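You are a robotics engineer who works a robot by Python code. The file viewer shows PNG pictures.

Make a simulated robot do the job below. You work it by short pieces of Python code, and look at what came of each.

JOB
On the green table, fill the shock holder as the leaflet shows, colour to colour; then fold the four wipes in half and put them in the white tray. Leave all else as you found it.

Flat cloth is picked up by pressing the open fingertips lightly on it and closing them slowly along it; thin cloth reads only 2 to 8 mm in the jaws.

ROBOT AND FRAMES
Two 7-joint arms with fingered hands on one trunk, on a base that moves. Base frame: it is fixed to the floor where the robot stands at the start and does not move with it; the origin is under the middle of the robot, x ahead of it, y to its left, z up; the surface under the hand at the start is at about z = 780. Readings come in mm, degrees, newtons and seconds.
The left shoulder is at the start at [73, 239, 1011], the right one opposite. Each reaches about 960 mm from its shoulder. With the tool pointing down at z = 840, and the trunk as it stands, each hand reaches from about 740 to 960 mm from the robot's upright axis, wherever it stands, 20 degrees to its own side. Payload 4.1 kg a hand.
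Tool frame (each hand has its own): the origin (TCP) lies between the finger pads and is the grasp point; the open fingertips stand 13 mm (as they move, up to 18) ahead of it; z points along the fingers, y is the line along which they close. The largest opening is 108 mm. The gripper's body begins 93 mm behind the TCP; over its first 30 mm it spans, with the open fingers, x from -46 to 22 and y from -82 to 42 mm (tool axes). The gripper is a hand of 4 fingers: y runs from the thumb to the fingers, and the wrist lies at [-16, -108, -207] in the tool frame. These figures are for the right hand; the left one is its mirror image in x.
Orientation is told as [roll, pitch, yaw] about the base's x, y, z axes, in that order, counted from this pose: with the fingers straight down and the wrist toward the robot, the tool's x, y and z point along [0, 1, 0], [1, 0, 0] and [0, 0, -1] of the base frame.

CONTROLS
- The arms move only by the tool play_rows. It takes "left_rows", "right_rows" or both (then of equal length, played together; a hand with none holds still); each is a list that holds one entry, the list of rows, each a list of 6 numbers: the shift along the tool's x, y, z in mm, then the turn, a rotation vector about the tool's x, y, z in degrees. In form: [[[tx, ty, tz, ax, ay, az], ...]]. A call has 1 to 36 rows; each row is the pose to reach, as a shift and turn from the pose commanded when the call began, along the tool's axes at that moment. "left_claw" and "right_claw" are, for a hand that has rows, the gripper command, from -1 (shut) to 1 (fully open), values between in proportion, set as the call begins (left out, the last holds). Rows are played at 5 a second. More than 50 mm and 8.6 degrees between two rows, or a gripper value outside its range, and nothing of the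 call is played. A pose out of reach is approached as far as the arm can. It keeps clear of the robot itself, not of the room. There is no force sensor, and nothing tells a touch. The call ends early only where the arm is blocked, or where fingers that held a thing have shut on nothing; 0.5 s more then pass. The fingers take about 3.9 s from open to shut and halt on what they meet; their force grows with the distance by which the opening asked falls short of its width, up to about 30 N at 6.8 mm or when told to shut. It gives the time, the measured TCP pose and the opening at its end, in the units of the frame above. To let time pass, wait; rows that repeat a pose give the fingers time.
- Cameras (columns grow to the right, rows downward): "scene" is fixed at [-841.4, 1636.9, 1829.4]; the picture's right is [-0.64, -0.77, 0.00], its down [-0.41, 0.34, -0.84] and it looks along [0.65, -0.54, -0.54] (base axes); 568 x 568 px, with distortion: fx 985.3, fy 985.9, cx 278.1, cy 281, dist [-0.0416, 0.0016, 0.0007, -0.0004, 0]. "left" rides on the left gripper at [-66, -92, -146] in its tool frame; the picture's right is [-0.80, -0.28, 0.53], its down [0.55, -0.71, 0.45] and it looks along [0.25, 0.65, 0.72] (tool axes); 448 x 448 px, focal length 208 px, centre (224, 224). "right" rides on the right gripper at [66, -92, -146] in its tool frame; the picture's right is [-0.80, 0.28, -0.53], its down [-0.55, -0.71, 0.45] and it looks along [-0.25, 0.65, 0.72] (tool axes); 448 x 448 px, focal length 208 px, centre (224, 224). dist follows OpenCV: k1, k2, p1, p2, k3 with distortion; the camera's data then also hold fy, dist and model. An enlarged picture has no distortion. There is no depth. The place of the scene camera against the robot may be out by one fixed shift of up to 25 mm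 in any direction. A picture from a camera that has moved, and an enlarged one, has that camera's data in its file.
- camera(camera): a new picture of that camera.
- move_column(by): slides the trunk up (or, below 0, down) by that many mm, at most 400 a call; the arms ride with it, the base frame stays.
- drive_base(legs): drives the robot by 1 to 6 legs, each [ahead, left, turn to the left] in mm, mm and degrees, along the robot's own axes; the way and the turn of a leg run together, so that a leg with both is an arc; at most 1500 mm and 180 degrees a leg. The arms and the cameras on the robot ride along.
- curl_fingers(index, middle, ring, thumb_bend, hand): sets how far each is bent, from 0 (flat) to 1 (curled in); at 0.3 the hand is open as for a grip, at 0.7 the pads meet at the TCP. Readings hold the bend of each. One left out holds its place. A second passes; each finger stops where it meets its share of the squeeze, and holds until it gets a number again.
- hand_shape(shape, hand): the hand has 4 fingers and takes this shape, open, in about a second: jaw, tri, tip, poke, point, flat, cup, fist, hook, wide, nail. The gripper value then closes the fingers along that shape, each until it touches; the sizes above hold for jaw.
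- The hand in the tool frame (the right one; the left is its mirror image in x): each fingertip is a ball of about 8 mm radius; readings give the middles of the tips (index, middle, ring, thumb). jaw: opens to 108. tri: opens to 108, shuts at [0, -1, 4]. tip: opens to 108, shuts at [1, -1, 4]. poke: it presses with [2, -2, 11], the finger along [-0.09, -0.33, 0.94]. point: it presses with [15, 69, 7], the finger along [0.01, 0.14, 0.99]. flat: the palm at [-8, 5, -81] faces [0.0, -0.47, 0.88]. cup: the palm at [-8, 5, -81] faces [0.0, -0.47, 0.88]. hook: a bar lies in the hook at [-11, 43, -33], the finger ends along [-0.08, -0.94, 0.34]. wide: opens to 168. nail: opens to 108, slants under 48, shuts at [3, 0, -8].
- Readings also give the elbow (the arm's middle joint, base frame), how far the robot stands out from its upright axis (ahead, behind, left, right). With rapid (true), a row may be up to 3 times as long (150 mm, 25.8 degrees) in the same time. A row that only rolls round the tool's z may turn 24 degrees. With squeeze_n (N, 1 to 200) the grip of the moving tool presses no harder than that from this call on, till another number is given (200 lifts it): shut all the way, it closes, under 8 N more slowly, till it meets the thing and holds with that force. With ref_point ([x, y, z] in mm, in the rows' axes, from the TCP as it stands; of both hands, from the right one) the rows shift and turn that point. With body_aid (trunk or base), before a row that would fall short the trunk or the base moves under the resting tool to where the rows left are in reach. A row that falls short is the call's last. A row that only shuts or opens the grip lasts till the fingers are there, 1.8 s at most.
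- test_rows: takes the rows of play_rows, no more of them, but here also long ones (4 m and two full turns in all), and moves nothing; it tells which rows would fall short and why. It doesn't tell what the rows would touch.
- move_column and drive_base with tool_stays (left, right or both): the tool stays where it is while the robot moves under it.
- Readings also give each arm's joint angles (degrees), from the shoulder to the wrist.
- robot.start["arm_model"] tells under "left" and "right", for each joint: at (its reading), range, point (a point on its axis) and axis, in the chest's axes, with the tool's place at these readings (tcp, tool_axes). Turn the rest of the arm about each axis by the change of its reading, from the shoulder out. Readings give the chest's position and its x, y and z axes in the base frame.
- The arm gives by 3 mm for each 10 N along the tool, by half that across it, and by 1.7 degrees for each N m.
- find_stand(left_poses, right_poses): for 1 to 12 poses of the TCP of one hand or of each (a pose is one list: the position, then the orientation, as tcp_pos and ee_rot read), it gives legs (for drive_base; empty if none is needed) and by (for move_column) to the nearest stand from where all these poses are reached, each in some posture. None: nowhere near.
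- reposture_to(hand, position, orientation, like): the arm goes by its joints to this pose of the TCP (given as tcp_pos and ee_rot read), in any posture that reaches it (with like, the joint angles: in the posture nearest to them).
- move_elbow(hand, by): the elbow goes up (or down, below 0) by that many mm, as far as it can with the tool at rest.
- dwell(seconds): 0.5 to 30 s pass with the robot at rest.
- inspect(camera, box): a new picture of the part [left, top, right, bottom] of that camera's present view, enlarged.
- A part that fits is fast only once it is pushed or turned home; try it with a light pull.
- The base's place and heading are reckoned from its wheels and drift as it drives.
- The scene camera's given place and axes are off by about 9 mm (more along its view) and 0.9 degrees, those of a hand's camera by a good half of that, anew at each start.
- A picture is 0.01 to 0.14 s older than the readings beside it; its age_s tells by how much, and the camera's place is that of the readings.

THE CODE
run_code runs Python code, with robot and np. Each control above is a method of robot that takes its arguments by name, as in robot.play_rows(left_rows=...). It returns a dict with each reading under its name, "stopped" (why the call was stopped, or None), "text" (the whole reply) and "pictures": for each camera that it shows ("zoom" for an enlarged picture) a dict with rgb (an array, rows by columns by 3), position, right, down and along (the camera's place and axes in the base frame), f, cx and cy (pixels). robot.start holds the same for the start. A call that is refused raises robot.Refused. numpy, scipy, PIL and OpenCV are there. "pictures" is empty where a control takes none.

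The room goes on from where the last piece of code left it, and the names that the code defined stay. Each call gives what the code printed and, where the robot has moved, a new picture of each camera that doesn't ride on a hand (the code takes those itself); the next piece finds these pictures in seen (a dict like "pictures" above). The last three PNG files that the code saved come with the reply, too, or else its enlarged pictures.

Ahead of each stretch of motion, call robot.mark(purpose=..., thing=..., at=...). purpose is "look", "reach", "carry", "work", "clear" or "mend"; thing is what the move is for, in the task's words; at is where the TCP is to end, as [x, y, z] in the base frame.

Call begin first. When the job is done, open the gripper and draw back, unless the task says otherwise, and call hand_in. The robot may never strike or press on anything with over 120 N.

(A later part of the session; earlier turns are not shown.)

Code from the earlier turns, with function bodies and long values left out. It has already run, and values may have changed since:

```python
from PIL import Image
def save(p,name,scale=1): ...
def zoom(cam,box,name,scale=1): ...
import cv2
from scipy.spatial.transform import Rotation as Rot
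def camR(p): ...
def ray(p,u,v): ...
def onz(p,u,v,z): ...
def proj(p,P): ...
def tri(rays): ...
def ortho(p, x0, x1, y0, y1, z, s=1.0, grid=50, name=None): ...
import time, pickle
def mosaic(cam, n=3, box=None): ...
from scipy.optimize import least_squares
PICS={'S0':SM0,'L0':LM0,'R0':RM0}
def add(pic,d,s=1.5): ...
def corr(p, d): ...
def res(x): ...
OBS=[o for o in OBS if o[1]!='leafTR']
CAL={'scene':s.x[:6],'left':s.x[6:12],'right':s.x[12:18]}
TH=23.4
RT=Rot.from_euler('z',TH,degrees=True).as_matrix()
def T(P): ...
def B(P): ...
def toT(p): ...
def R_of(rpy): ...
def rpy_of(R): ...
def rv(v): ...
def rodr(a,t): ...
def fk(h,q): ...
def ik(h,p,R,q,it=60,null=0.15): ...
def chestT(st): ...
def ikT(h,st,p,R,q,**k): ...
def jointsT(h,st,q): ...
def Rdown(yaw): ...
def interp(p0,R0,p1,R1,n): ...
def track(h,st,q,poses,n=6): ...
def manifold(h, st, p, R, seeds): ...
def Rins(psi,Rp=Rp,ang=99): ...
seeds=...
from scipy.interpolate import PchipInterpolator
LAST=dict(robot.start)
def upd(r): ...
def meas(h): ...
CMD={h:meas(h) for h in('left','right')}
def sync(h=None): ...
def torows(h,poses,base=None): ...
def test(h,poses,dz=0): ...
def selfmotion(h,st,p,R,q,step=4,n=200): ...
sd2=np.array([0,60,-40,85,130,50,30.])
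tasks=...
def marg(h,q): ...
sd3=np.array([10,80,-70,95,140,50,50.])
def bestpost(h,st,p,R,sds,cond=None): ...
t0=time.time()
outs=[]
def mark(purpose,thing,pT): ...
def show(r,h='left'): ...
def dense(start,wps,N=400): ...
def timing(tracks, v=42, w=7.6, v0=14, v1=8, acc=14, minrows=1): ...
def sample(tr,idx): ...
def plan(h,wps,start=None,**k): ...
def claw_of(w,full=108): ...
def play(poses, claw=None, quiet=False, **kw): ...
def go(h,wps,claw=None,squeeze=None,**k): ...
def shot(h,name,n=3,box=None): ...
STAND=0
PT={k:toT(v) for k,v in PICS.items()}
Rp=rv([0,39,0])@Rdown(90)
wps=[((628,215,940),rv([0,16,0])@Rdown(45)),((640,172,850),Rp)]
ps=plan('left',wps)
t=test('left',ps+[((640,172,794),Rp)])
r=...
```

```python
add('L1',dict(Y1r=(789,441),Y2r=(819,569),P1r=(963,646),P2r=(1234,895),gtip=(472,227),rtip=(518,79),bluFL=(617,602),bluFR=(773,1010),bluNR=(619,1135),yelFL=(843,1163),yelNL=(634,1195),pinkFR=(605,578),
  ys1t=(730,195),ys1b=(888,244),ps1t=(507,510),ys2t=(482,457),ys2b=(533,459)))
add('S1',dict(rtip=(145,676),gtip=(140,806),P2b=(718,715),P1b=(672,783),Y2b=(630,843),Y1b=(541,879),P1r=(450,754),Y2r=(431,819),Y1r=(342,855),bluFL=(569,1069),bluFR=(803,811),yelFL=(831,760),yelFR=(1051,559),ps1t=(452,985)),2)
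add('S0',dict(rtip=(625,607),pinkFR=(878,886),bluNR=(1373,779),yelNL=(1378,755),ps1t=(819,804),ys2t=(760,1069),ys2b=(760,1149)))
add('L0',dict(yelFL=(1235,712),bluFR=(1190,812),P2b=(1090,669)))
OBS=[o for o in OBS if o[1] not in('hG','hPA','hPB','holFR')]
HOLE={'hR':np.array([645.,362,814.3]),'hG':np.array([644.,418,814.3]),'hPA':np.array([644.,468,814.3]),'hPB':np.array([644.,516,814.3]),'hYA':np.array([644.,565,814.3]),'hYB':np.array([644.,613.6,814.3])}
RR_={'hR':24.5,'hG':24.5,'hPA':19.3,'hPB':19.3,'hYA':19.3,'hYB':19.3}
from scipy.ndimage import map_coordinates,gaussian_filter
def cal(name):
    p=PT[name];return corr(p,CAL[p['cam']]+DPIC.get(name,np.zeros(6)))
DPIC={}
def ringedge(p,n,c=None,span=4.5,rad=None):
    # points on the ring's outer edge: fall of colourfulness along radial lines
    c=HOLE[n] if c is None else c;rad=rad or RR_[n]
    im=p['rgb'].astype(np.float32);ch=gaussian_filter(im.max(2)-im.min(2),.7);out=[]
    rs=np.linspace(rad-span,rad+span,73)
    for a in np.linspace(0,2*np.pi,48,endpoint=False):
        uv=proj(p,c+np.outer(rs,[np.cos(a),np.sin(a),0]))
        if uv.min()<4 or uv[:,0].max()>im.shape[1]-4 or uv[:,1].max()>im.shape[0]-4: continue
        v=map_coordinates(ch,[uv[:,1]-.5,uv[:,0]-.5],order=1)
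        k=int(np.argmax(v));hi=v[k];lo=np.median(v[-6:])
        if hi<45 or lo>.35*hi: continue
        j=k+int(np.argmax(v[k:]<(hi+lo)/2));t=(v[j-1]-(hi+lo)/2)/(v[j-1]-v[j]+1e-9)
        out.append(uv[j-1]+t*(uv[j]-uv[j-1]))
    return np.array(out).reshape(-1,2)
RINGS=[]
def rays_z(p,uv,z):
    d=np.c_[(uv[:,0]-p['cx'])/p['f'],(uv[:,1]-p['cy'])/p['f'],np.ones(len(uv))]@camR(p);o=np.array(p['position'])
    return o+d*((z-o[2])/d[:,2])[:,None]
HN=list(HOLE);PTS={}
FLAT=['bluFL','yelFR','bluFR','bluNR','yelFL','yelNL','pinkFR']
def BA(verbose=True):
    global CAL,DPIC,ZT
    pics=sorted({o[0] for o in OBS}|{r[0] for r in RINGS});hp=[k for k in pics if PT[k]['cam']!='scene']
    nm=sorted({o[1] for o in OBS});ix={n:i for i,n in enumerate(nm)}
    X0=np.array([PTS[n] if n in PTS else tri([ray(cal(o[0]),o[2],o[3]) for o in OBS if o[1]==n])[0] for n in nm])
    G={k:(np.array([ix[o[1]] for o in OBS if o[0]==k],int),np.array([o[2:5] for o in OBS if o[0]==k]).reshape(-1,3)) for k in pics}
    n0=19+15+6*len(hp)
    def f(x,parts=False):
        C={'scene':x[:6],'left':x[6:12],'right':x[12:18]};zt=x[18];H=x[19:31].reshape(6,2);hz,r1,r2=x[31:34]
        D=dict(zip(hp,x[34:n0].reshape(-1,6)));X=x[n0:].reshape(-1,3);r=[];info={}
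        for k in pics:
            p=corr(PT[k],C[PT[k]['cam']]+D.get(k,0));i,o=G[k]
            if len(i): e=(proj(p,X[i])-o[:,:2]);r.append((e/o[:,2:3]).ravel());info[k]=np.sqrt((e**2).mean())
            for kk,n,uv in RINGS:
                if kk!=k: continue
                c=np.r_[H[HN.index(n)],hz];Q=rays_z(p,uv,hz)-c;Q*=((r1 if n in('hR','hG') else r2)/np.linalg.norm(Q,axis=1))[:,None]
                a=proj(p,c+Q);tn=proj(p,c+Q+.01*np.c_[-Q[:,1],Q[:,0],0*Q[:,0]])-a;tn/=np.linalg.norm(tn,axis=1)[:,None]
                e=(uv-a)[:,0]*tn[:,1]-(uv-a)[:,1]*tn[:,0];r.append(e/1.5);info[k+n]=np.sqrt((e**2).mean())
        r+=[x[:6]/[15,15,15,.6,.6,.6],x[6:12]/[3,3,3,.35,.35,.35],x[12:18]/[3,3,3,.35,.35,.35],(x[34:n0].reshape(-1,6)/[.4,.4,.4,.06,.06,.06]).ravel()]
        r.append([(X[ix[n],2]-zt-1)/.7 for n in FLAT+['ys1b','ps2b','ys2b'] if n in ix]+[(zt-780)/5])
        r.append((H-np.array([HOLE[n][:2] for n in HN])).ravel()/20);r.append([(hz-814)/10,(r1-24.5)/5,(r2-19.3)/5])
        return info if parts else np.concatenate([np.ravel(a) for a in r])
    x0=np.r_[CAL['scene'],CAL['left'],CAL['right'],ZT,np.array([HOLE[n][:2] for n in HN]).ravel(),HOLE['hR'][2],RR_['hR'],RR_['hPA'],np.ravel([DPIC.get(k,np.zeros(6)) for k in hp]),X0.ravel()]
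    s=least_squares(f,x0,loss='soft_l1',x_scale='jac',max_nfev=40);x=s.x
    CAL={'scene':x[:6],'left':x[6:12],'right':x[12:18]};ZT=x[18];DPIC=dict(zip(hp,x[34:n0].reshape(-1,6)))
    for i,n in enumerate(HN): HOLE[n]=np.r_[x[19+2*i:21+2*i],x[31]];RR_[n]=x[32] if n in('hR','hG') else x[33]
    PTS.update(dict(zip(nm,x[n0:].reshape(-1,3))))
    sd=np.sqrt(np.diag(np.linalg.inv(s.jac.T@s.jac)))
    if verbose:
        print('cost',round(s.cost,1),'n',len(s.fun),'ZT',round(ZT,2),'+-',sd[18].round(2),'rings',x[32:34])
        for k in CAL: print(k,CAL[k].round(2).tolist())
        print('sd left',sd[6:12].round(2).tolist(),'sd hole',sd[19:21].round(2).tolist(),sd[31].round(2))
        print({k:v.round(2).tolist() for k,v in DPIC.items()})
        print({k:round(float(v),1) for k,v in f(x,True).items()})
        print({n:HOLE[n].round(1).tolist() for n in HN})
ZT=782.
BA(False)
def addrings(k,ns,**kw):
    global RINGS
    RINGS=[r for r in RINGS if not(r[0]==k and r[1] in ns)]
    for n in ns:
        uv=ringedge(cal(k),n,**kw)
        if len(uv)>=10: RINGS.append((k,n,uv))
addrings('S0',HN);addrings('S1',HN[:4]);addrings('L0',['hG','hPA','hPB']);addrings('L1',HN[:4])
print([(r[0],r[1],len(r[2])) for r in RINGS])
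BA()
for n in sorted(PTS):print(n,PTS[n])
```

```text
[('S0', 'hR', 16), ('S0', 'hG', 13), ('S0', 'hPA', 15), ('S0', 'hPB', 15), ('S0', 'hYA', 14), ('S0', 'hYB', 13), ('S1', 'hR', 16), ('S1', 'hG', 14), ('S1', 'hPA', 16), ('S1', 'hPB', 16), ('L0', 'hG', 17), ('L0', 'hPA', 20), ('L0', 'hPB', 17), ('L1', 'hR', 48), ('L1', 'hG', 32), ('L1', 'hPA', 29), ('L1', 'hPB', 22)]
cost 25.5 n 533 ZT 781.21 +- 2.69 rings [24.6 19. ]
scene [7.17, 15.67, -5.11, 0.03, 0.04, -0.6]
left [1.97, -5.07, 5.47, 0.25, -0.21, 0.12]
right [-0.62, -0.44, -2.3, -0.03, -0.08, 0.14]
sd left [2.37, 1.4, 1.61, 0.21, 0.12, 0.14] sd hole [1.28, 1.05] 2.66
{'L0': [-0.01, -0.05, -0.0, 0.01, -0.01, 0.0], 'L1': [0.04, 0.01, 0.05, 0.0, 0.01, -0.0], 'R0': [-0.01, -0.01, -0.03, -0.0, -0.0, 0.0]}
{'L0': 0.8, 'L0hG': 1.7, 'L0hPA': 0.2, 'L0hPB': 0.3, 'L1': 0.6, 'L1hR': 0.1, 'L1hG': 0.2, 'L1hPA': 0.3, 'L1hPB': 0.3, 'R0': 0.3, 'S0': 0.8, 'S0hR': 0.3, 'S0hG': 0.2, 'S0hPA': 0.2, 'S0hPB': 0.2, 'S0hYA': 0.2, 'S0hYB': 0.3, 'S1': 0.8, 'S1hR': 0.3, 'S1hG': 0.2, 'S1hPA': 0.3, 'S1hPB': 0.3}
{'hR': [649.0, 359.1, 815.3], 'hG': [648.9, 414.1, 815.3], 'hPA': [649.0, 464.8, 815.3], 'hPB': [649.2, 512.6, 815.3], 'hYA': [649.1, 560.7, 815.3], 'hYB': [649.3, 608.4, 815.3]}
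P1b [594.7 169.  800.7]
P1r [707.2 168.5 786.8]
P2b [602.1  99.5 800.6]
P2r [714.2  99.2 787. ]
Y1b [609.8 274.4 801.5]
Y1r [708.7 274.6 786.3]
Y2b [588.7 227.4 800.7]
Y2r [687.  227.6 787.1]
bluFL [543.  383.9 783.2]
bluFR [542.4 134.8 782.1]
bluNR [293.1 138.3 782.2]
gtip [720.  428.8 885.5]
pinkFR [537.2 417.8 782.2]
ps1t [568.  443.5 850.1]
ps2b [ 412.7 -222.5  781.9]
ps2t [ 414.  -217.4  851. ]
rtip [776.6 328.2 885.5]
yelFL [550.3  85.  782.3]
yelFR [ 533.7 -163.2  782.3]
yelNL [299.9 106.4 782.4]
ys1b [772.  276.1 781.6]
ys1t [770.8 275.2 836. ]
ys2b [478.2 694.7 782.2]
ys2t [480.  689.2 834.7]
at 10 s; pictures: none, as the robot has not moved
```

```python
def crop(p,c,half,scale,draw=None):
    x0,y0=int(c[0]-half),int(c[1]-half)
    M=np.array([[scale,0,-x0*scale+.5*scale-.5],[0,scale,-y0*scale+.5*scale-.5]])
    im=cv2.warpAffine(p['rgb'],M,(int(2*half*scale),)*2,flags=cv2.INTER_CUBIC)
    q=dict(p);q.update(rgb=im,f=p['f']*scale,cx=(p['cx']-x0)*scale,cy=(p['cy']-y0)*scale);return q
def circ(p,P,r,col=(0,255,0)):
    uv=proj(p,P)[0];d=np.array(P)-p['position'];d/=np.linalg.norm(d);a=np.cross(d,[0,0,1.]);a/=np.linalg.norm(a);b=np.cross(d,a)
    t=np.linspace(0,2*np.pi,36,endpoint=False)
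    for q in proj(p,np.array(P)+r*(np.outer(np.cos(t),a)+np.outer(np.sin(t),b))): cv2.circle(p['rgb'],(int(q[0]),int(q[1])),1,col,-1)
    cv2.circle(p['rgb'],(int(uv[0]),int(uv[1])),2,col,-1)
def gam(im,g=.6): return (255*(im/255.)**g).astype(np.uint8)
def tips(h,L=None):
    L=L or LAST;p,R=T(L[h+'_tcp_pos']),RT.T@R_of(L[h+'_ee_rot']);return p+np.array(L[h+'_fingertips'])@R.T
def tipview(k,Ps,half,scale):
    p=cal(k);out=[]
    for P in Ps:
        q=crop(p,proj(p,P)[0],half,scale);q['rgb']=gam(q['rgb']);circ(q,P,8);out.append(q['rgb'])
    return out
tp=tips('left');t0_=tips('left',robot.start);tr0=tips('right',robot.start)
row1=tipview('L1',tp[[0,3]],50,4)+tipview('S1',tp[[0,3]],40,5)
row2=tipview('L0',t0_[[0,1]],50,4)+tipview('S0',t0_[[2,3]],25,8)
row3=tipview('R0',tr0[[0,1]],50,4)+tipview('S0',tr0[[0,3]],25,8)
Image.fromarray(np.vstack([np.hstack(row1),np.hstack(row2),np.hstack(row3)])).save('a.png')
```

```text
at 10 s; pictures: a.png
```

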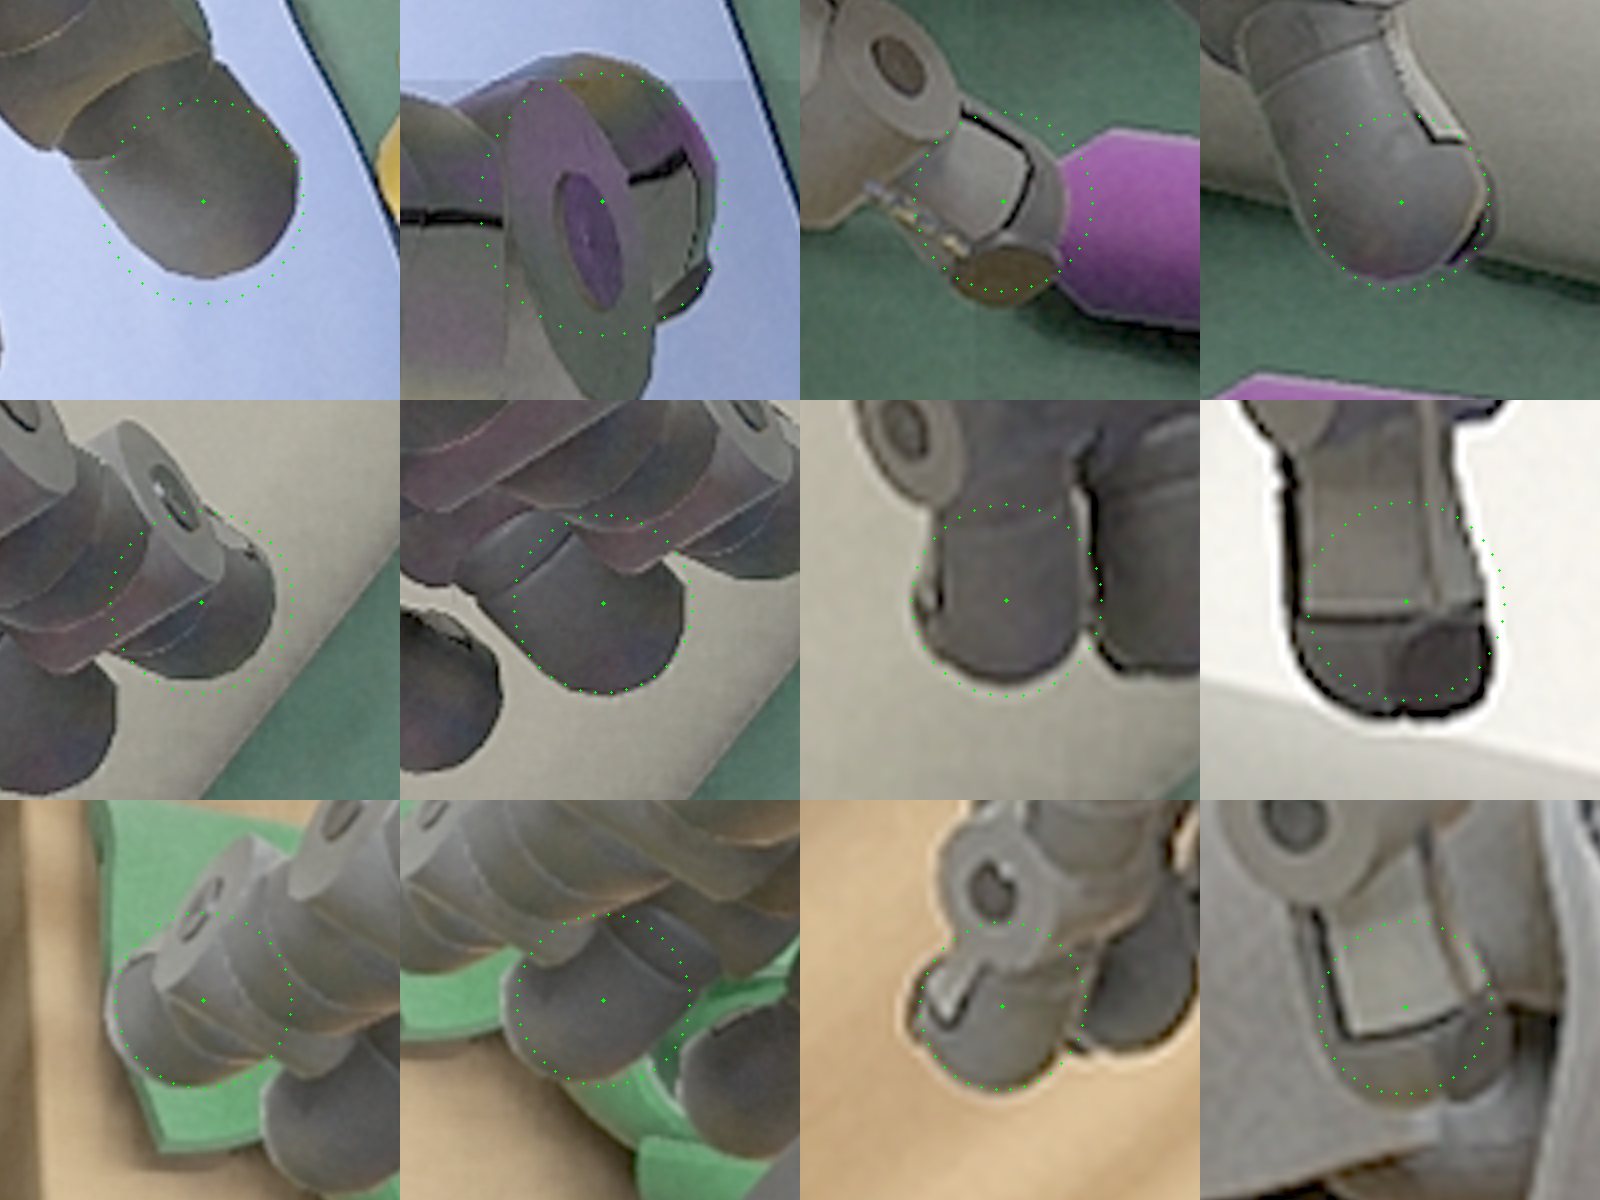

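```python
KNOWN=[]
def known(k,P,du,dv,s): KNOWN.append((k,np.array(P),proj(cal(k),P)[0]+[du,dv],s))
known('L1',tp[0],1.2,-2.7,3);known('S1',tp[0],-1.6,1.4,2.2);known('S1',tp[3],-.6,-2,2.2)
known('L0',t0_[0],-2.2,-1.2,3);known('L0',t0_[1],-.2,1.2,3);known('S0',t0_[2],-.4,0,1.6);known('S0',t0_[3],-1.6,1.5,1.6)
known('R0',tr0[0],-2.7,0,3);known('R0',tr0[1],-3.7,0,3);known('S0',tr0[0],-.9,.7,1.6);known('S0',tr0[3],.4,1.6,1.6)
import inspect as _i
def BA(verbose=True):
    global CAL,DPIC,ZT
    pics=sorted({o[0] for o in OBS}|{r[0] for r in RINGS}|{k[0] for k in KNOWN});hp=[k for k in pics if PT[k]['cam']!='scene']
    nm=sorted({o[1] for o in OBS});ix={n:i for i,n in enumerate(nm)}
    X0=np.array([PTS[n] if n in PTS else tri([ray(cal(o[0]),o[2],o[3]) for o in OBS if o[1]==n])[0] for n in nm])
    G={k:(np.array([ix[o[1]] for o in OBS if o[0]==k],int),np.array([o[2:5] for o in OBS if o[0]==k]).reshape(-1,3)) for k in pics}
    n0=19+15+6*len(hp)
    def f(x,parts=False):
        C={'scene':x[:6],'left':x[6:12],'right':x[12:18]};zt=x[18];H=x[19:31].reshape(6,2);hz,r1,r2=x[31:34]
        D=dict(zip(hp,x[34:n0].reshape(-1,6)));X=x[n0:].reshape(-1,3);r=[];info={}
        for k in pics:
            p=corr(PT[k],C[PT[k]['cam']]+D.get(k,0));i,o=G[k]
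            if len(i): e=(proj(p,X[i])-o[:,:2]);r.append((e/o[:,2:3]).ravel());info[k]=np.sqrt((e**2).mean())
            for kk,P,uv,s_ in KNOWN:
                if kk==k: r.append((proj(p,P)[0]-uv)/s_)
            for kk,n,uv in RINGS:
                if kk!=k: continue
                c=np.r_[H[HN.index(n)],hz];Q=rays_z(p,uv,hz)-c;Q*=((r1 if n in('hR','hG') else r2)/np.linalg.norm(Q,axis=1))[:,None]
                a=proj(p,c+Q);tn=proj(p,c+Q+.01*np.c_[-Q[:,1],Q[:,0],0*Q[:,0]])-a;tn/=np.linalg.norm(tn,axis=1)[:,None]
                e=(uv-a)[:,0]*tn[:,1]-(uv-a)[:,1]*tn[:,0];r.append(e/1.5);info[k+n]=np.sqrt((e**2).mean())
        r+=[x[:6]/[15,15,15,.6,.6,.6],x[6:12]/[4,4,4,.35,.35,.35],x[12:18]/[4,4,4,.35,.35,.35],(x[34:n0].reshape(-1,6)/[.4,.4,.4,.06,.06,.06]).ravel()]
        r.append([(X[ix[n],2]-zt-1)/.7 for n in FLAT+['ys1b','ps2b','ys2b'] if n in ix]+[(zt-780)/3])
        r.append((H-np.array([HOLE[n][:2] for n in HN])).ravel()/20);r.append([(hz-814)/10,(r1-24.5)/5,(r2-19.3)/5])
        return info if parts else np.concatenate([np.ravel(a) for a in r])
    x0=np.r_[CAL['scene'],CAL['left'],CAL['right'],ZT,np.array([HOLE[n][:2] for n in HN]).ravel(),HOLE['hR'][2],RR_['hR'],RR_['hPA'],np.ravel([DPIC.get(k,np.zeros(6)) for k in hp]),X0.ravel()]
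    s=least_squares(f,x0,loss='soft_l1',x_scale='jac',max_nfev=40);x=s.x
    CAL={'scene':x[:6],'left':x[6:12],'right':x[12:18]};ZT=x[18];DPIC=dict(zip(hp,x[34:n0].reshape(-1,6)))
    for i,n in enumerate(HN): HOLE[n]=np.r_[x[19+2*i:21+2*i],x[31]];RR_[n]=x[32] if n in('hR','hG') else x[33]
    PTS.update(dict(zip(nm,x[n0:].reshape(-1,3))))
    sd=np.sqrt(np.diag(np.linalg.inv(s.jac.T@s.jac)))
    if verbose:
        print('cost',round(s.cost,1),'n',len(s.fun),'ZT',round(ZT,2),'+-',sd[18].round(2),'rings',x[32:34])
        for k in CAL: print(k,CAL[k].round(2).tolist())
        print('sd left',sd[6:12].round(2).tolist(),'sd hole',sd[19:21].round(2).tolist(),sd[31].round(2))
        print({k:round(float(v),1) for k,v in f(x,True).items() if v>.5})
        print({n:HOLE[n].round(1).tolist() for n in HN})
addrings('S0',HN,span=3);addrings('S1',HN[:4],span=3);addrings('L0',['hPA','hPB'],span=3);RINGS=[r for r in RINGS if not(r[0]=='L0' and r[1]=='hG')]
print([(r[0],r[1],len(r[2])) for r in RINGS])
BA()
for n in sorted(PTS):print(n,PTS[n])
def frame(a):
    a=a/np.linalg.norm(a);e1=np.cross(a,[0,0,1.]) if abs(a[2])<.9 else np.cross(a,[0,1.,0]);e1/=np.linalg.norm(e1);return a,e1,np.cross(a,e1)
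def drawrev(p,o,a,prof,col=(0,255,0),n=40):
    a,e1,e2=frame(a);t=np.linspace(0,2*np.pi,n,endpoint=False)
    for s_,r_ in prof:
        for q in proj(p,o+a*s_+r_*(np.outer(np.cos(t),e1)+np.outer(np.sin(t),e2))): cv2.circle(p['rgb'],(int(q[0]),int(q[1])),1,col,-1)
def shockaxis(n):
    b,r_=PTS[n+'b'],PTS[n+'r'];a=(r_-b)/np.linalg.norm(r_-b);up=np.array([0,0,1.])-a*a[2];up/=np.linalg.norm(up)
    b=b-3.3*up;r_=r_-2.8*up;return b,(r_-b)/np.linalg.norm(r_-b),np.linalg.norm(r_-b)
PROF={'P':[(4,7),(8,10.4),(21,10.4),(24,14.5),(28,14.5),(68,8.7),(75,4.5)],'Y':[(4,7),(8,10.4),(21,10.4),(24,14.5),(28,14.5),(54,8.7),(61,4.5)]}
ims=[]
for n in('P1','Y2'):
    o,a,L=shockaxis(n);print(n,o,a.round(3).tolist(),L);row=[]
    for k,half,sc in(('L0',130,2),('L1',160,260/160),('S1',130,2)):
        p=cal(k);q=crop(p,proj(p,o+a*50)[0],half,sc);drawrev(q,o,a,PROF[n[0]]);row.append(q['rgb'][:520,:520])
    ims.append(np.hstack(row))
Image.fromarray(np.vstack(ims)).save('a.png')
```

```text
[('L1', 'hR', 48), ('L1', 'hG', 32), ('L1', 'hPA', 29), ('L1', 'hPB', 22), ('S0', 'hR', 48), ('S0', 'hG', 48), ('S0', 'hPA', 48), ('S0', 'hPB', 48), ('S0', 'hYA', 48), ('S0', 'hYB', 48), ('S1', 'hR', 48), ('S1', 'hG', 48), ('S1', 'hPA', 48), ('S1', 'hPB', 48), ('L0', 'hPA', 48), ('L0', 'hPB', 38)]
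cost 22.4 n 919 ZT 781.1 +- 0.75 rings [24.7 19.1]
scene [8.96, 12.38, -9.49, -0.07, 0.0, -0.68]
left [2.12, -5.1, 5.05, 0.2, -0.22, 0.09]
right [0.2, -0.4, -3.46, -0.01, -0.04, 0.17]
sd left [0.77, 0.76, 0.73, 0.16, 0.11, 0.1] sd hole [0.62, 0.69] 0.6
{'L0': 0.8, 'L1': 0.6, 'S0': 0.8, 'S1': 0.8}
{'hR': [648.7, 358.9, 815.3], 'hG': [648.7, 413.8, 815.3], 'hPA': [648.8, 464.6, 815.3], 'hPB': [648.9, 512.5, 815.3], 'hYA': [648.9, 560.5, 815.3], 'hYB': [649.0, 608.3, 815.3]}
P1b [594.3 168.8 800.7]
P1r [707.  168.3 786.5]
P2b [601.7  99.2 800.5]
P2r [714.   98.8 786.5]
Y1b [609.2 274.2 801.5]
Y1r [708.4 274.6 786.1]
Y2b [588.2 227.2 800.7]
Y2r [686.7 227.5 786.9]
bluFL [542.3 383.7 783.2]
bluFR [541.9 134.3 782. ]
bluNR [292.2 137.4 782.2]
gtip [719.7 429.  885.5]
pinkFR [536.5 417.5 782.1]
ps1t [567.4 443.2 850.2]
ps2b [ 412.1 -223.2  781.8]
ps2t [ 413.4 -218.   851.3]
rtip [776.5 328.3 885.5]
yelFL [549.9  84.5 782.1]
yelFR [ 533.5 -163.8  782.1]
yelNL [298.9 105.5 782.3]
ys1b [771.9 276.1 781.4]
ys1t [770.7 275.3 835.8]
ys2b [477.2 694.5 782.1]
ys2t [479.1 688.9 834.8]
P1 [593.9 168.8 797.4] [0.993, -0.004, -0.12] 113.60590589523215
Y2 [587.7 227.2 797.4] [0.991, 0.003, -0.134] 99.45241285142211
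at 10 s; pictures: a.png
```

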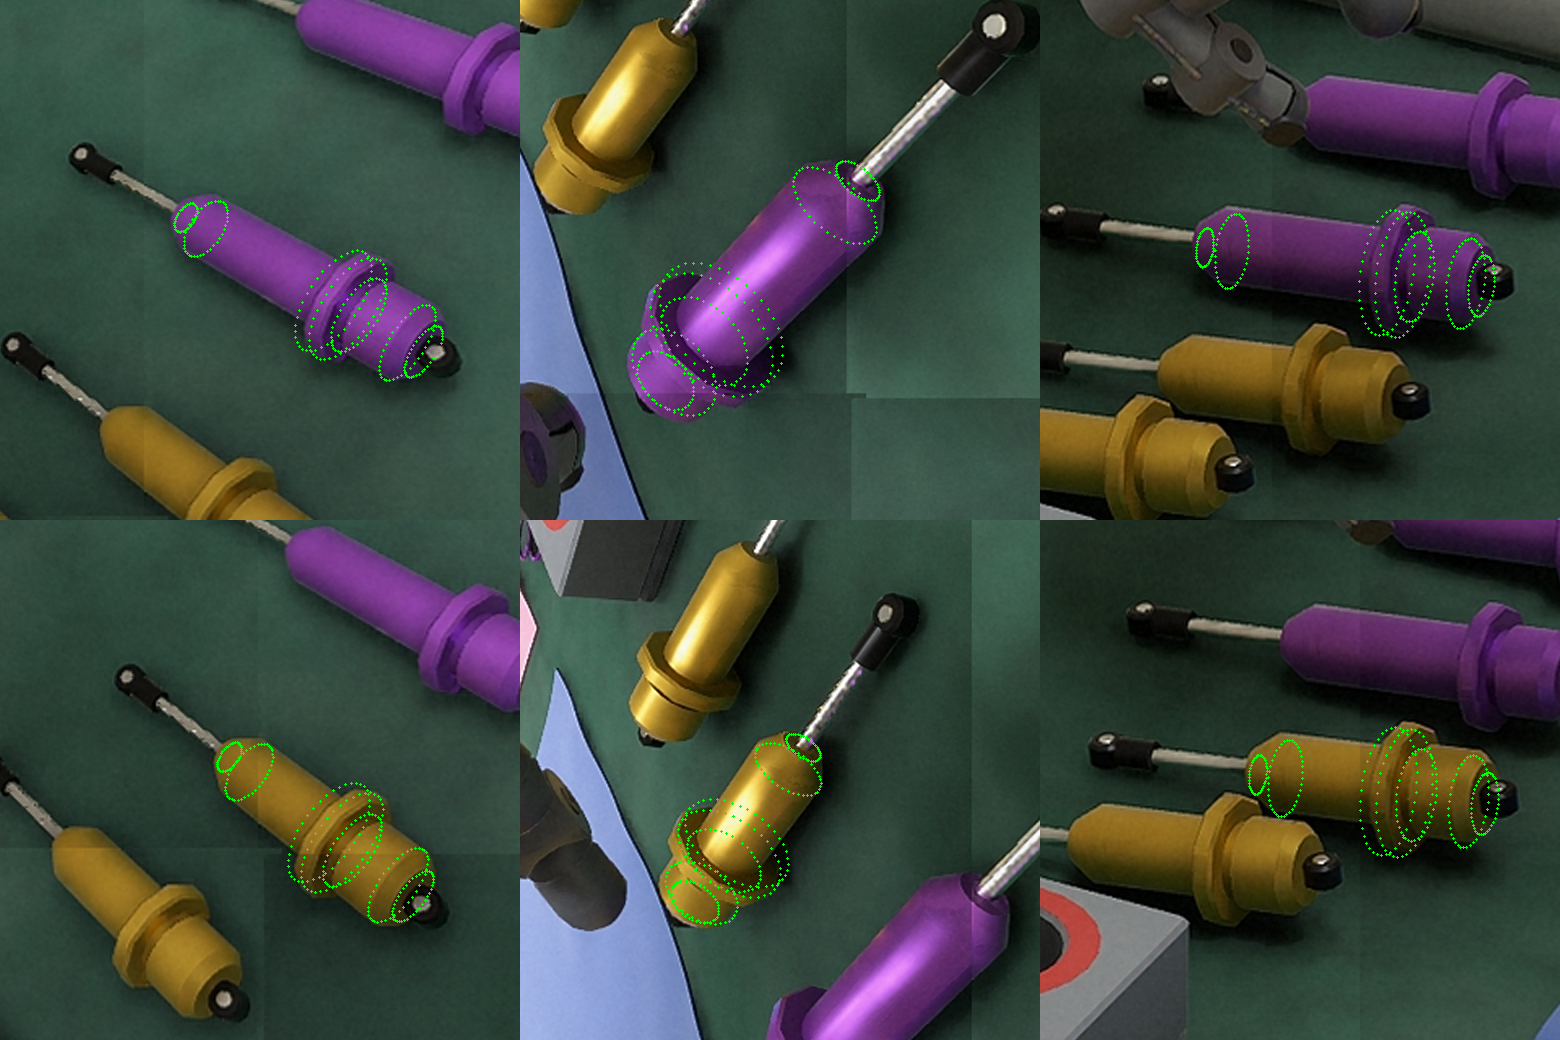

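```python
def shockaxis(n):
    b,r_=PTS[n+'b'],PTS[n+'r'];a=(r_-b)/np.linalg.norm(r_-b);up=np.array([0,0,1.])-a*a[2];up/=np.linalg.norm(up)
    b=b-2.5*up;r_=r_-2.3*up;return b,(r_-b)/np.linalg.norm(r_-b),np.linalg.norm(r_-b)
PROF={'P':[(3,7),(7,10.4),(19,10.4),(22,14.5),(26,14.5),(68.5,8.7),(75.5,4.5)],'Y':[(3,7),(7,10.4),(19,10.4),(22,14.5),(26,14.5),(54.5,8.7),(61.5,4.5)]}
BALL=np.array([.8,0,4.])
o,a,L=shockaxis('P1');g=o+a*55;g[2]+=.3;pg=g-Rp@BALL;print(g,pg)
r=go('left',[(pg+[0,0,14],Rp),(pg,Rp)],v=22,v1=4,acc=6)
save(shot('scene','S2',1,[265,185,345,265]),'a.png',1.5)
save(shot('left','L2',1,[170,190,330,350]),'b.png',2)
print(tips('left'))
```

```text
[648.5 168.5 791.7] [651.7 168.5 794.3]
t 11.7 stopped None | left [650.8 167.5 795.1] err [-0.8 -1.   0.8] [-0.1 -0.   0.2] w 37.9 q [62.0, 43.2, -94.4, 62.4, 94.9, -104.8, 131.7] elb [ 537.6  225.  1170. ] chest [6.2, 1.5, 1280.4]
[[647.9 193.2 792.2]
 [675.7 163.6 840.7]
 [667.9 160.6 858.8]
 [647.3 141.5 793.1]]
at 12 s; pictures: scene, a.png, b.png
```

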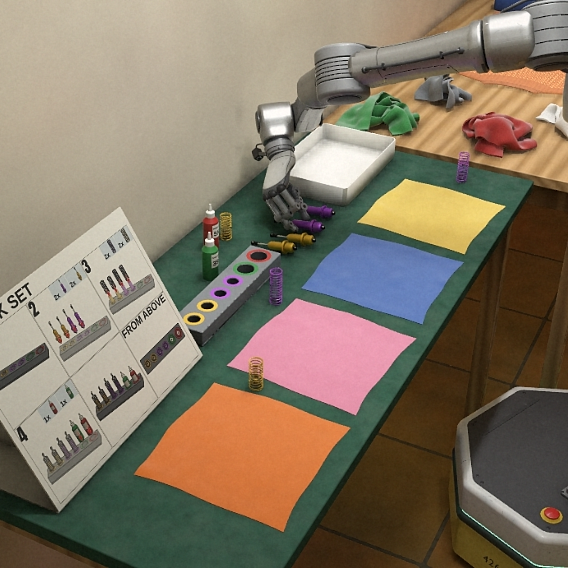

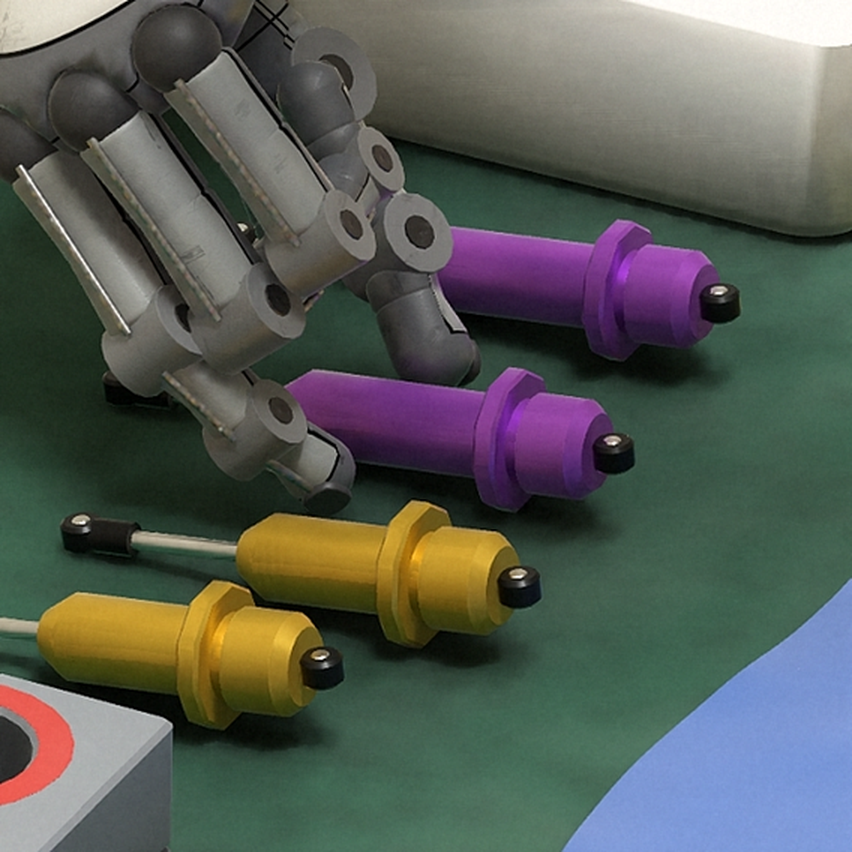

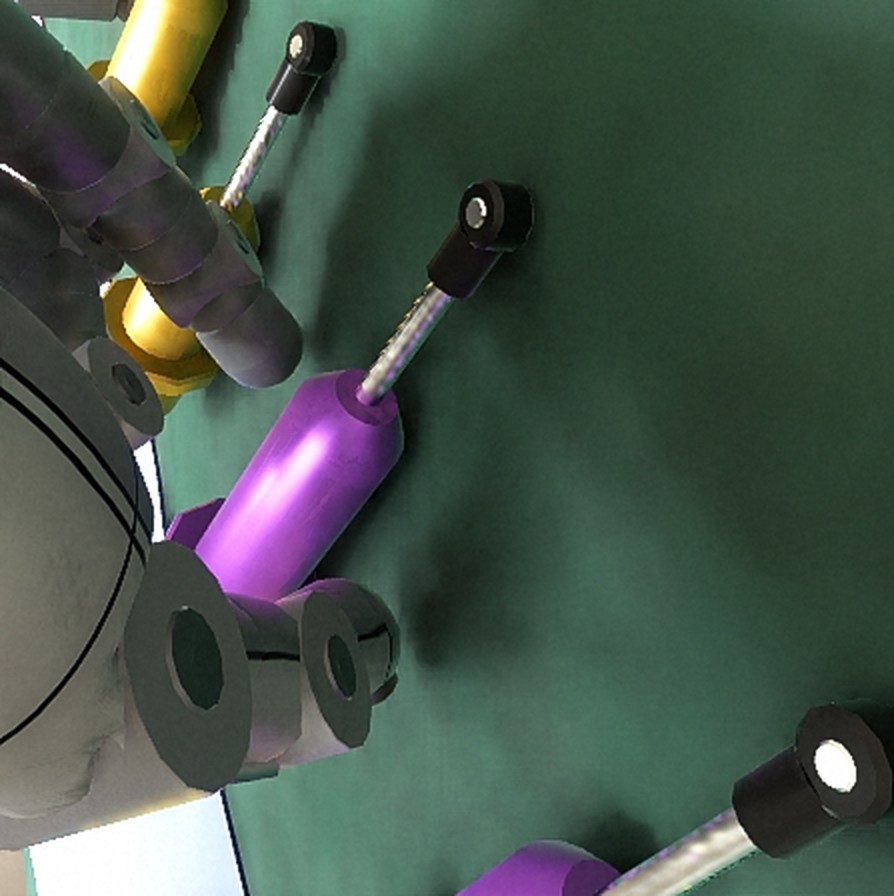

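```python
p1=pg+[.5,1.1,-1.0]
r=play({'left':[(p1,Rp)]*5},claw=-1,squeeze_n=15)
print(LAST['left_fingertips'],tips('left')[[0,3]])
save(shot('left','L2b',1,[170,190,330,350]),'a.png',2)
```

```text
t 13.1 stopped None | left [651.4 168.7 794.6] err [-0.8 -0.9  1.3] [-0.1 -0.1  0.1] w 15.7 q [61.9, 43.2, -94.4, 62.2, 94.7, -104.7, 131.6] elb [ 537.6  225.  1170. ] chest [6.0, 1.4, 1280.5]
[[-1.9, 15.2, 5.0], [9.4, -4.1, -51.1], [26.8, -7.1, -60.2], [-0.3, -16.6, 2.5]] [[649.7 183.9 789.5]
 [650.1 152.1 792.5]]
at 13 s; pictures: scene, a.png
```

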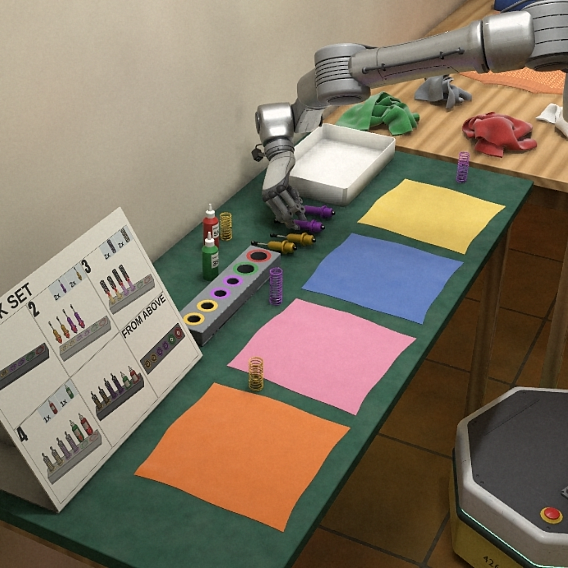

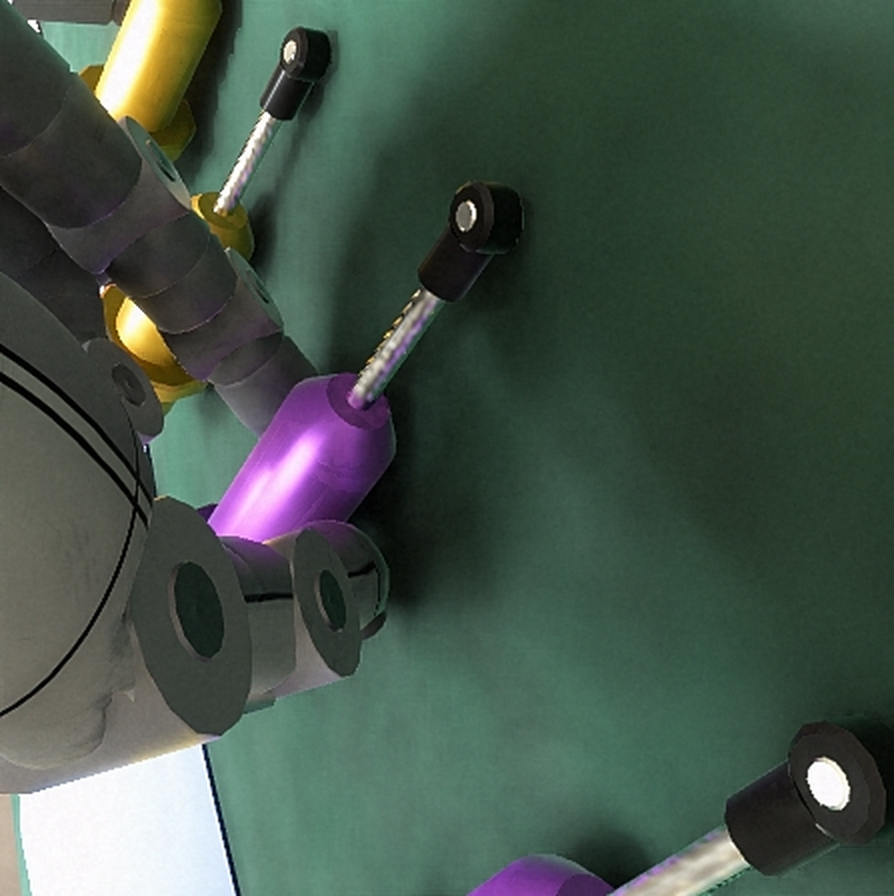

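```python
mark('carry','purple shock',HOLE['hPA']+[0,0,35])
r=go('left',[(p1+[-1,0,25],Rp),(p1+[-14,6,75],rv([0,-6,0])@Rp)],v=30,v0=6,v1=14,acc=8)
print(LAST['left_fingertips'])
save(shot('left','L3',1,[170,190,330,350]),'a.png',2)
c=proj(cal('S0'),meas('left')[0])[0]/2.947
save(shot('scene','S3',1,[int(c[0]-45),int(c[1]-45),int(c[0]+45),int(c[1]+45)]),'b.png',1.5)
def stand():
    c=T(LAST['chest position']);return (c[0],c[1],LAST['robot x, y, heading'][2]-TH,c[2])
def fkT(h,q,st=None):
    c,Rc=chestT(st or stand());p,R,_,_=fk(h,q);return Rc@p+c,Rc@R
qn=np.array(LAST['left_joint angles']);print(fkT('left',qn)[0],meas('left')[0])
Rt=Rins(-60,ang=97)
L=selfmotion('left',stand(),HOLE['hPA']+[0,0,95],Rt,sd3)
qt=min(L,key=lambda q:np.abs(q-qn).sum());print(qt)
for t in np.linspace(0,1,11):
    q=qn+(qt-qn)*t;p,R=fkT('left',q);P,A=jointsT('left',stand(),q);a=R@Rp.T@np.array([.993,0,-.12])
    print(round(t,1),q.round(0),'tcp',p.round(0),'low',(p-60*a).round(0),'rod',(p+62*a).round(0),'wr',P[5].round(0))
```

```text
t 14.6 stopped None | left [636.3 175.4 869.9] err [-1.9 -0.2  1.6] [-0.3  0.1 -0.2] w 12.7 q [72.3, 55.7, -101.6, 86.0, 100.5, -100.5, 144.5] elb [ 547.3  275.3 1260. ] chest [5.6, 1.6, 1281.0]
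[[-1.8, 12.3, 4.1], [8.8, -3.2, -63.4], [27.5, -5.7, -70.6], [0.2, -15.9, 2.7]]
[636.5 174.2 875.8] [636.3 175.4 869.9]
[  28.9  100.  -102.6  100.9  103.5   49.9   66. ]
0.0 [  72.   56. -102.   86.  100. -100.  144.] tcp [636. 174. 876.] low [576. 174. 876.] rod [698. 174. 875.] wr [ 734.   66. 1059.]
0.1 [  68.   60. -102.   87.  101.  -85.  137.] tcp [627. 182. 828.] low [567. 182. 828.] rod [689. 183. 827.] wr [ 725.  124. 1032.]
0.2 [  64.   65. -102.   89.  101.  -70.  129.] tcp [623. 191. 792.] low [563. 190. 789.] rod [685. 193. 795.] wr [ 710.  182. 1009.]
0.3 [  59.   69. -102.   90.  101.  -55.  121.] tcp [624. 204. 768.] low [565. 202. 760.] rod [686. 206. 776.] wr [690. 239. 990.]
0.4 [  55.   73. -102.   92.  102.  -40.  113.] tcp [630. 223. 756.] low [572. 219. 740.] rod [690. 226. 772.] wr [666. 294. 976.]
0.5 [  51.   78. -102.   93.  102.  -25.  105.] tcp [638. 249. 755.] low [584. 243. 730.] rod [694. 255. 781.] wr [637. 348. 967.]
0.6 [  46.   82. -102.   95.  102.  -10.   97.] tcp [647. 282. 765.] low [599. 275. 731.] rod [697. 290. 801.] wr [606. 399. 964.]
0.7 [  42.   87. -102.   96.  103.    5.   90.] tcp [655. 323. 786.] low [615. 314. 742.] rod [695. 332. 832.] wr [572. 447. 966.]
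0.8 [  38.   91. -102.   98.  103.   20.   82.] tcp [658. 368. 818.] low [630. 360. 765.] rod [687. 377. 872.] wr [536. 492. 974.]
0.9 [  33.   96. -102.   99.  103.   35.   74.] tcp [657. 417. 859.] low [642. 411. 801.] rod [672. 422. 919.] wr [500. 533. 988.]
1.0 [  29.  100. -103.  101.  103.   50.   66.] tcp [649. 465. 910.] low [649. 465. 850.] rod [649. 465. 972.] wr [ 463.  570. 1006.]
at 15 s; pictures: scene, a.png, b.png
```

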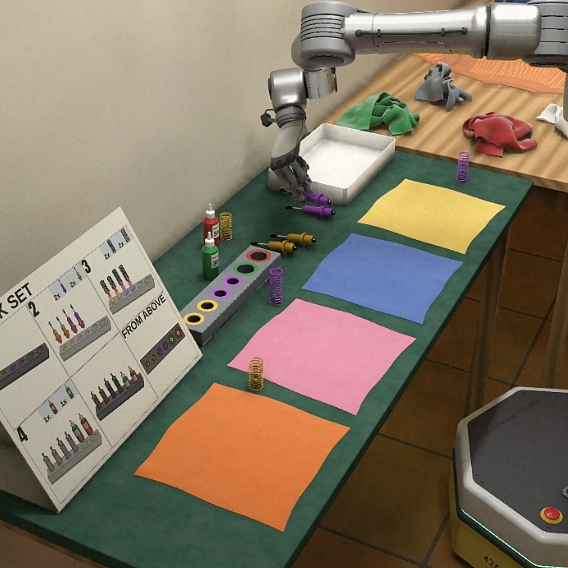

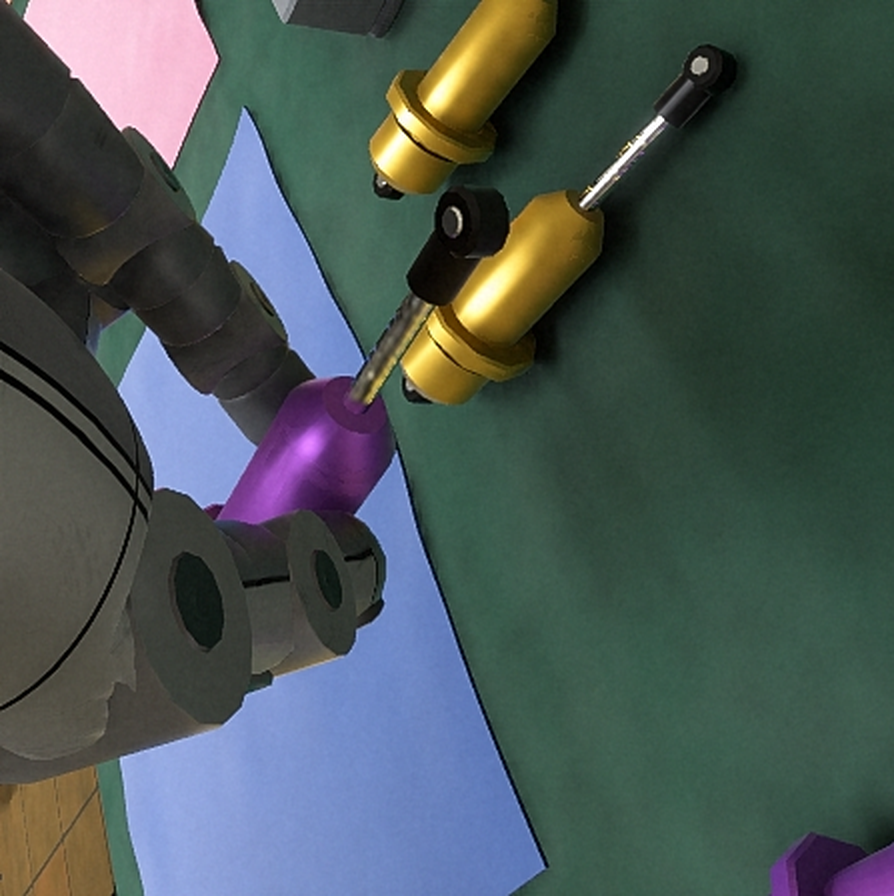

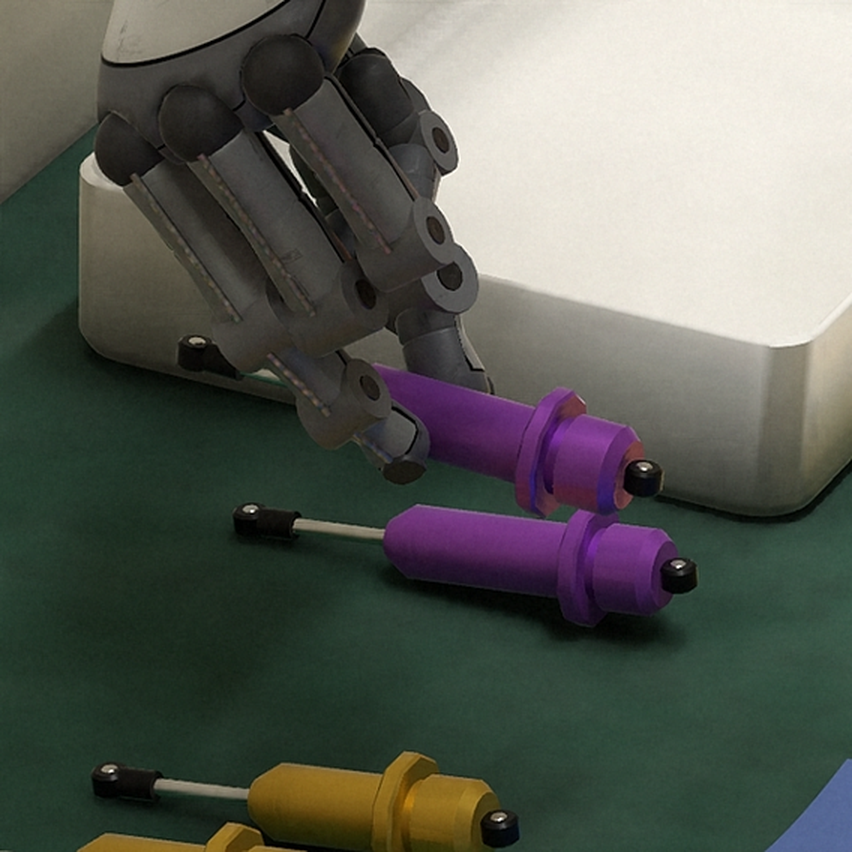

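```python
def inhand_stereo(Lk,Sk,uvL,uvSr,uvSb,Lh):
    # rod-eye dot in both cameras, bottom-eye dot in the scene camera; returns them in the table frame
    r_,e=tri([ray(cal(Lk),*uvL),ray(cal(Sk),*uvSr)]);o,d=ray(cal(Sk),*uvSb);return r_,e,o,d
def jpath(h,q0,q1,pos,n=24):
    # wrist joints and joint 3 go evenly from q0 to q1; the others put the TCP on pos(t)
    out=[];qs=[];q=np.array(q0,float)
    d0=pos(0)-fkT(h,q0)[0];d1=pos(1)-fkT(h,q1)[0]
    for t in np.linspace(0,1,n+1):
        ql=q0+(q1-q0)*t;q[[2,4,5,6]]=ql[[2,4,5,6]];tg=pos(t)-d0*(1-t)-d1*t
        def f(x):
            qq=q.copy();qq[[0,1,3]]=x;return fkT(h,qq)[0]-tg
        q[[0,1,3]]=least_squares(f,q[[0,1,3]]).x
        out.append((pos(t),fkT(h,q)[1]));qs.append(q.copy())
    return out,qs
def fixends(ps,R0,R1):
    w0=Rot.from_matrix(R0@ps[0][1].T).as_rotvec();w1=Rot.from_matrix(R1@ps[-1][1].T).as_rotvec();n=len(ps)-1
    return [(p,Rot.from_rotvec(w0*(1-i/n)+w1*i/n).as_matrix()@R) for i,(p,R) in enumerate(ps)]
p0=CMD['left'][0];pe=HOLE['hPA']+[0,0,85]
L=selfmotion('left',stand(),pe,Rt,sd3);qt=min(L,key=lambda q:np.abs(q-qn).sum())
pos=PchipInterpolator([0,.25,.7,1],np.array([p0,(625,235,905),(632,410,935),pe]))
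wp,qs=jpath('left',qn,qt,pos);wp=fixends(wp,CMD['left'][1],Rt)
for (p,R),q in list(zip(wp,qs))[::3]:
    a=R@Rp.T@np.array([.993,0,-.12]);P,A=jointsT('left',stand(),q);print(q.round(0),p.round(0),'low',(p-60*a).round(0),'rod',(p+62*a).round(0),'wr',P[5].round(0))
ps=plan('left',wp[1:]);print(len(ps));print(test('left',ps+[(HOLE['hPA']+[0,0,35],Rt)]))
q=crop(cal('S3'),(284,200),200,4);save(q,'a.png')
```

```text
[  72.   56. -102.   86.  100. -100.  144.] [638. 176. 868.] low [578. 176. 869.] rod [700. 176. 867.] wr [ 734.   66. 1059.]
[  73.   72. -102.  100.  101.  -82.  135.] [629. 202. 889.] low [569. 203. 886.] rod [691. 201. 893.] wr [ 709.  167. 1112.]
[  71.   87. -102.  108.  101.  -63.  125.] [625. 235. 905.] low [566. 232. 893.] rod [686. 238. 917.] wr [ 674.  269. 1137.]
[  66.   98. -102.  112.  102.  -44.  115.] [626. 281. 917.] low [571. 272. 895.] rod [683. 290. 939.] wr [ 628.  363. 1140.]
[  58.  106. -102.  114.  102.  -25.  105.] [628. 336. 927.] low [579. 323. 894.] rod [678. 350. 961.] wr [ 578.  440. 1135.]
[  50.  110. -102.  113.  102.   -6.   95.] [630. 387. 934.] low [591. 374. 890.] rod [671. 401. 979.] wr [ 535.  495. 1121.]
[  42.  110. -102.  111.  103.   13.   86.] [634. 422. 934.] low [605. 411. 882.] rod [663. 433. 987.] wr [ 501.  529. 1096.]
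[  34.  106. -102.  107.  103.   32.   76.] [640. 447. 921.] low [625. 441. 864.] rod [656. 453. 981.] wr [ 478.  553. 1054.]
[  28.   99. -102.  100.  104.   50.   66.] [649. 465. 900.] low [649. 465. 840.] rod [649. 465. 962.] wr [463. 570. 996.]
19
every row is in reach
left fingertips at the last pose, as now bent (base frame): [[420.0, 690.0, 850.0], [361.0, 715.0, 877.0], [347.0, 724.0, 866.0], [402.0, 669.0, 850.0]]
at 15 s; pictures: scene, a.png
```

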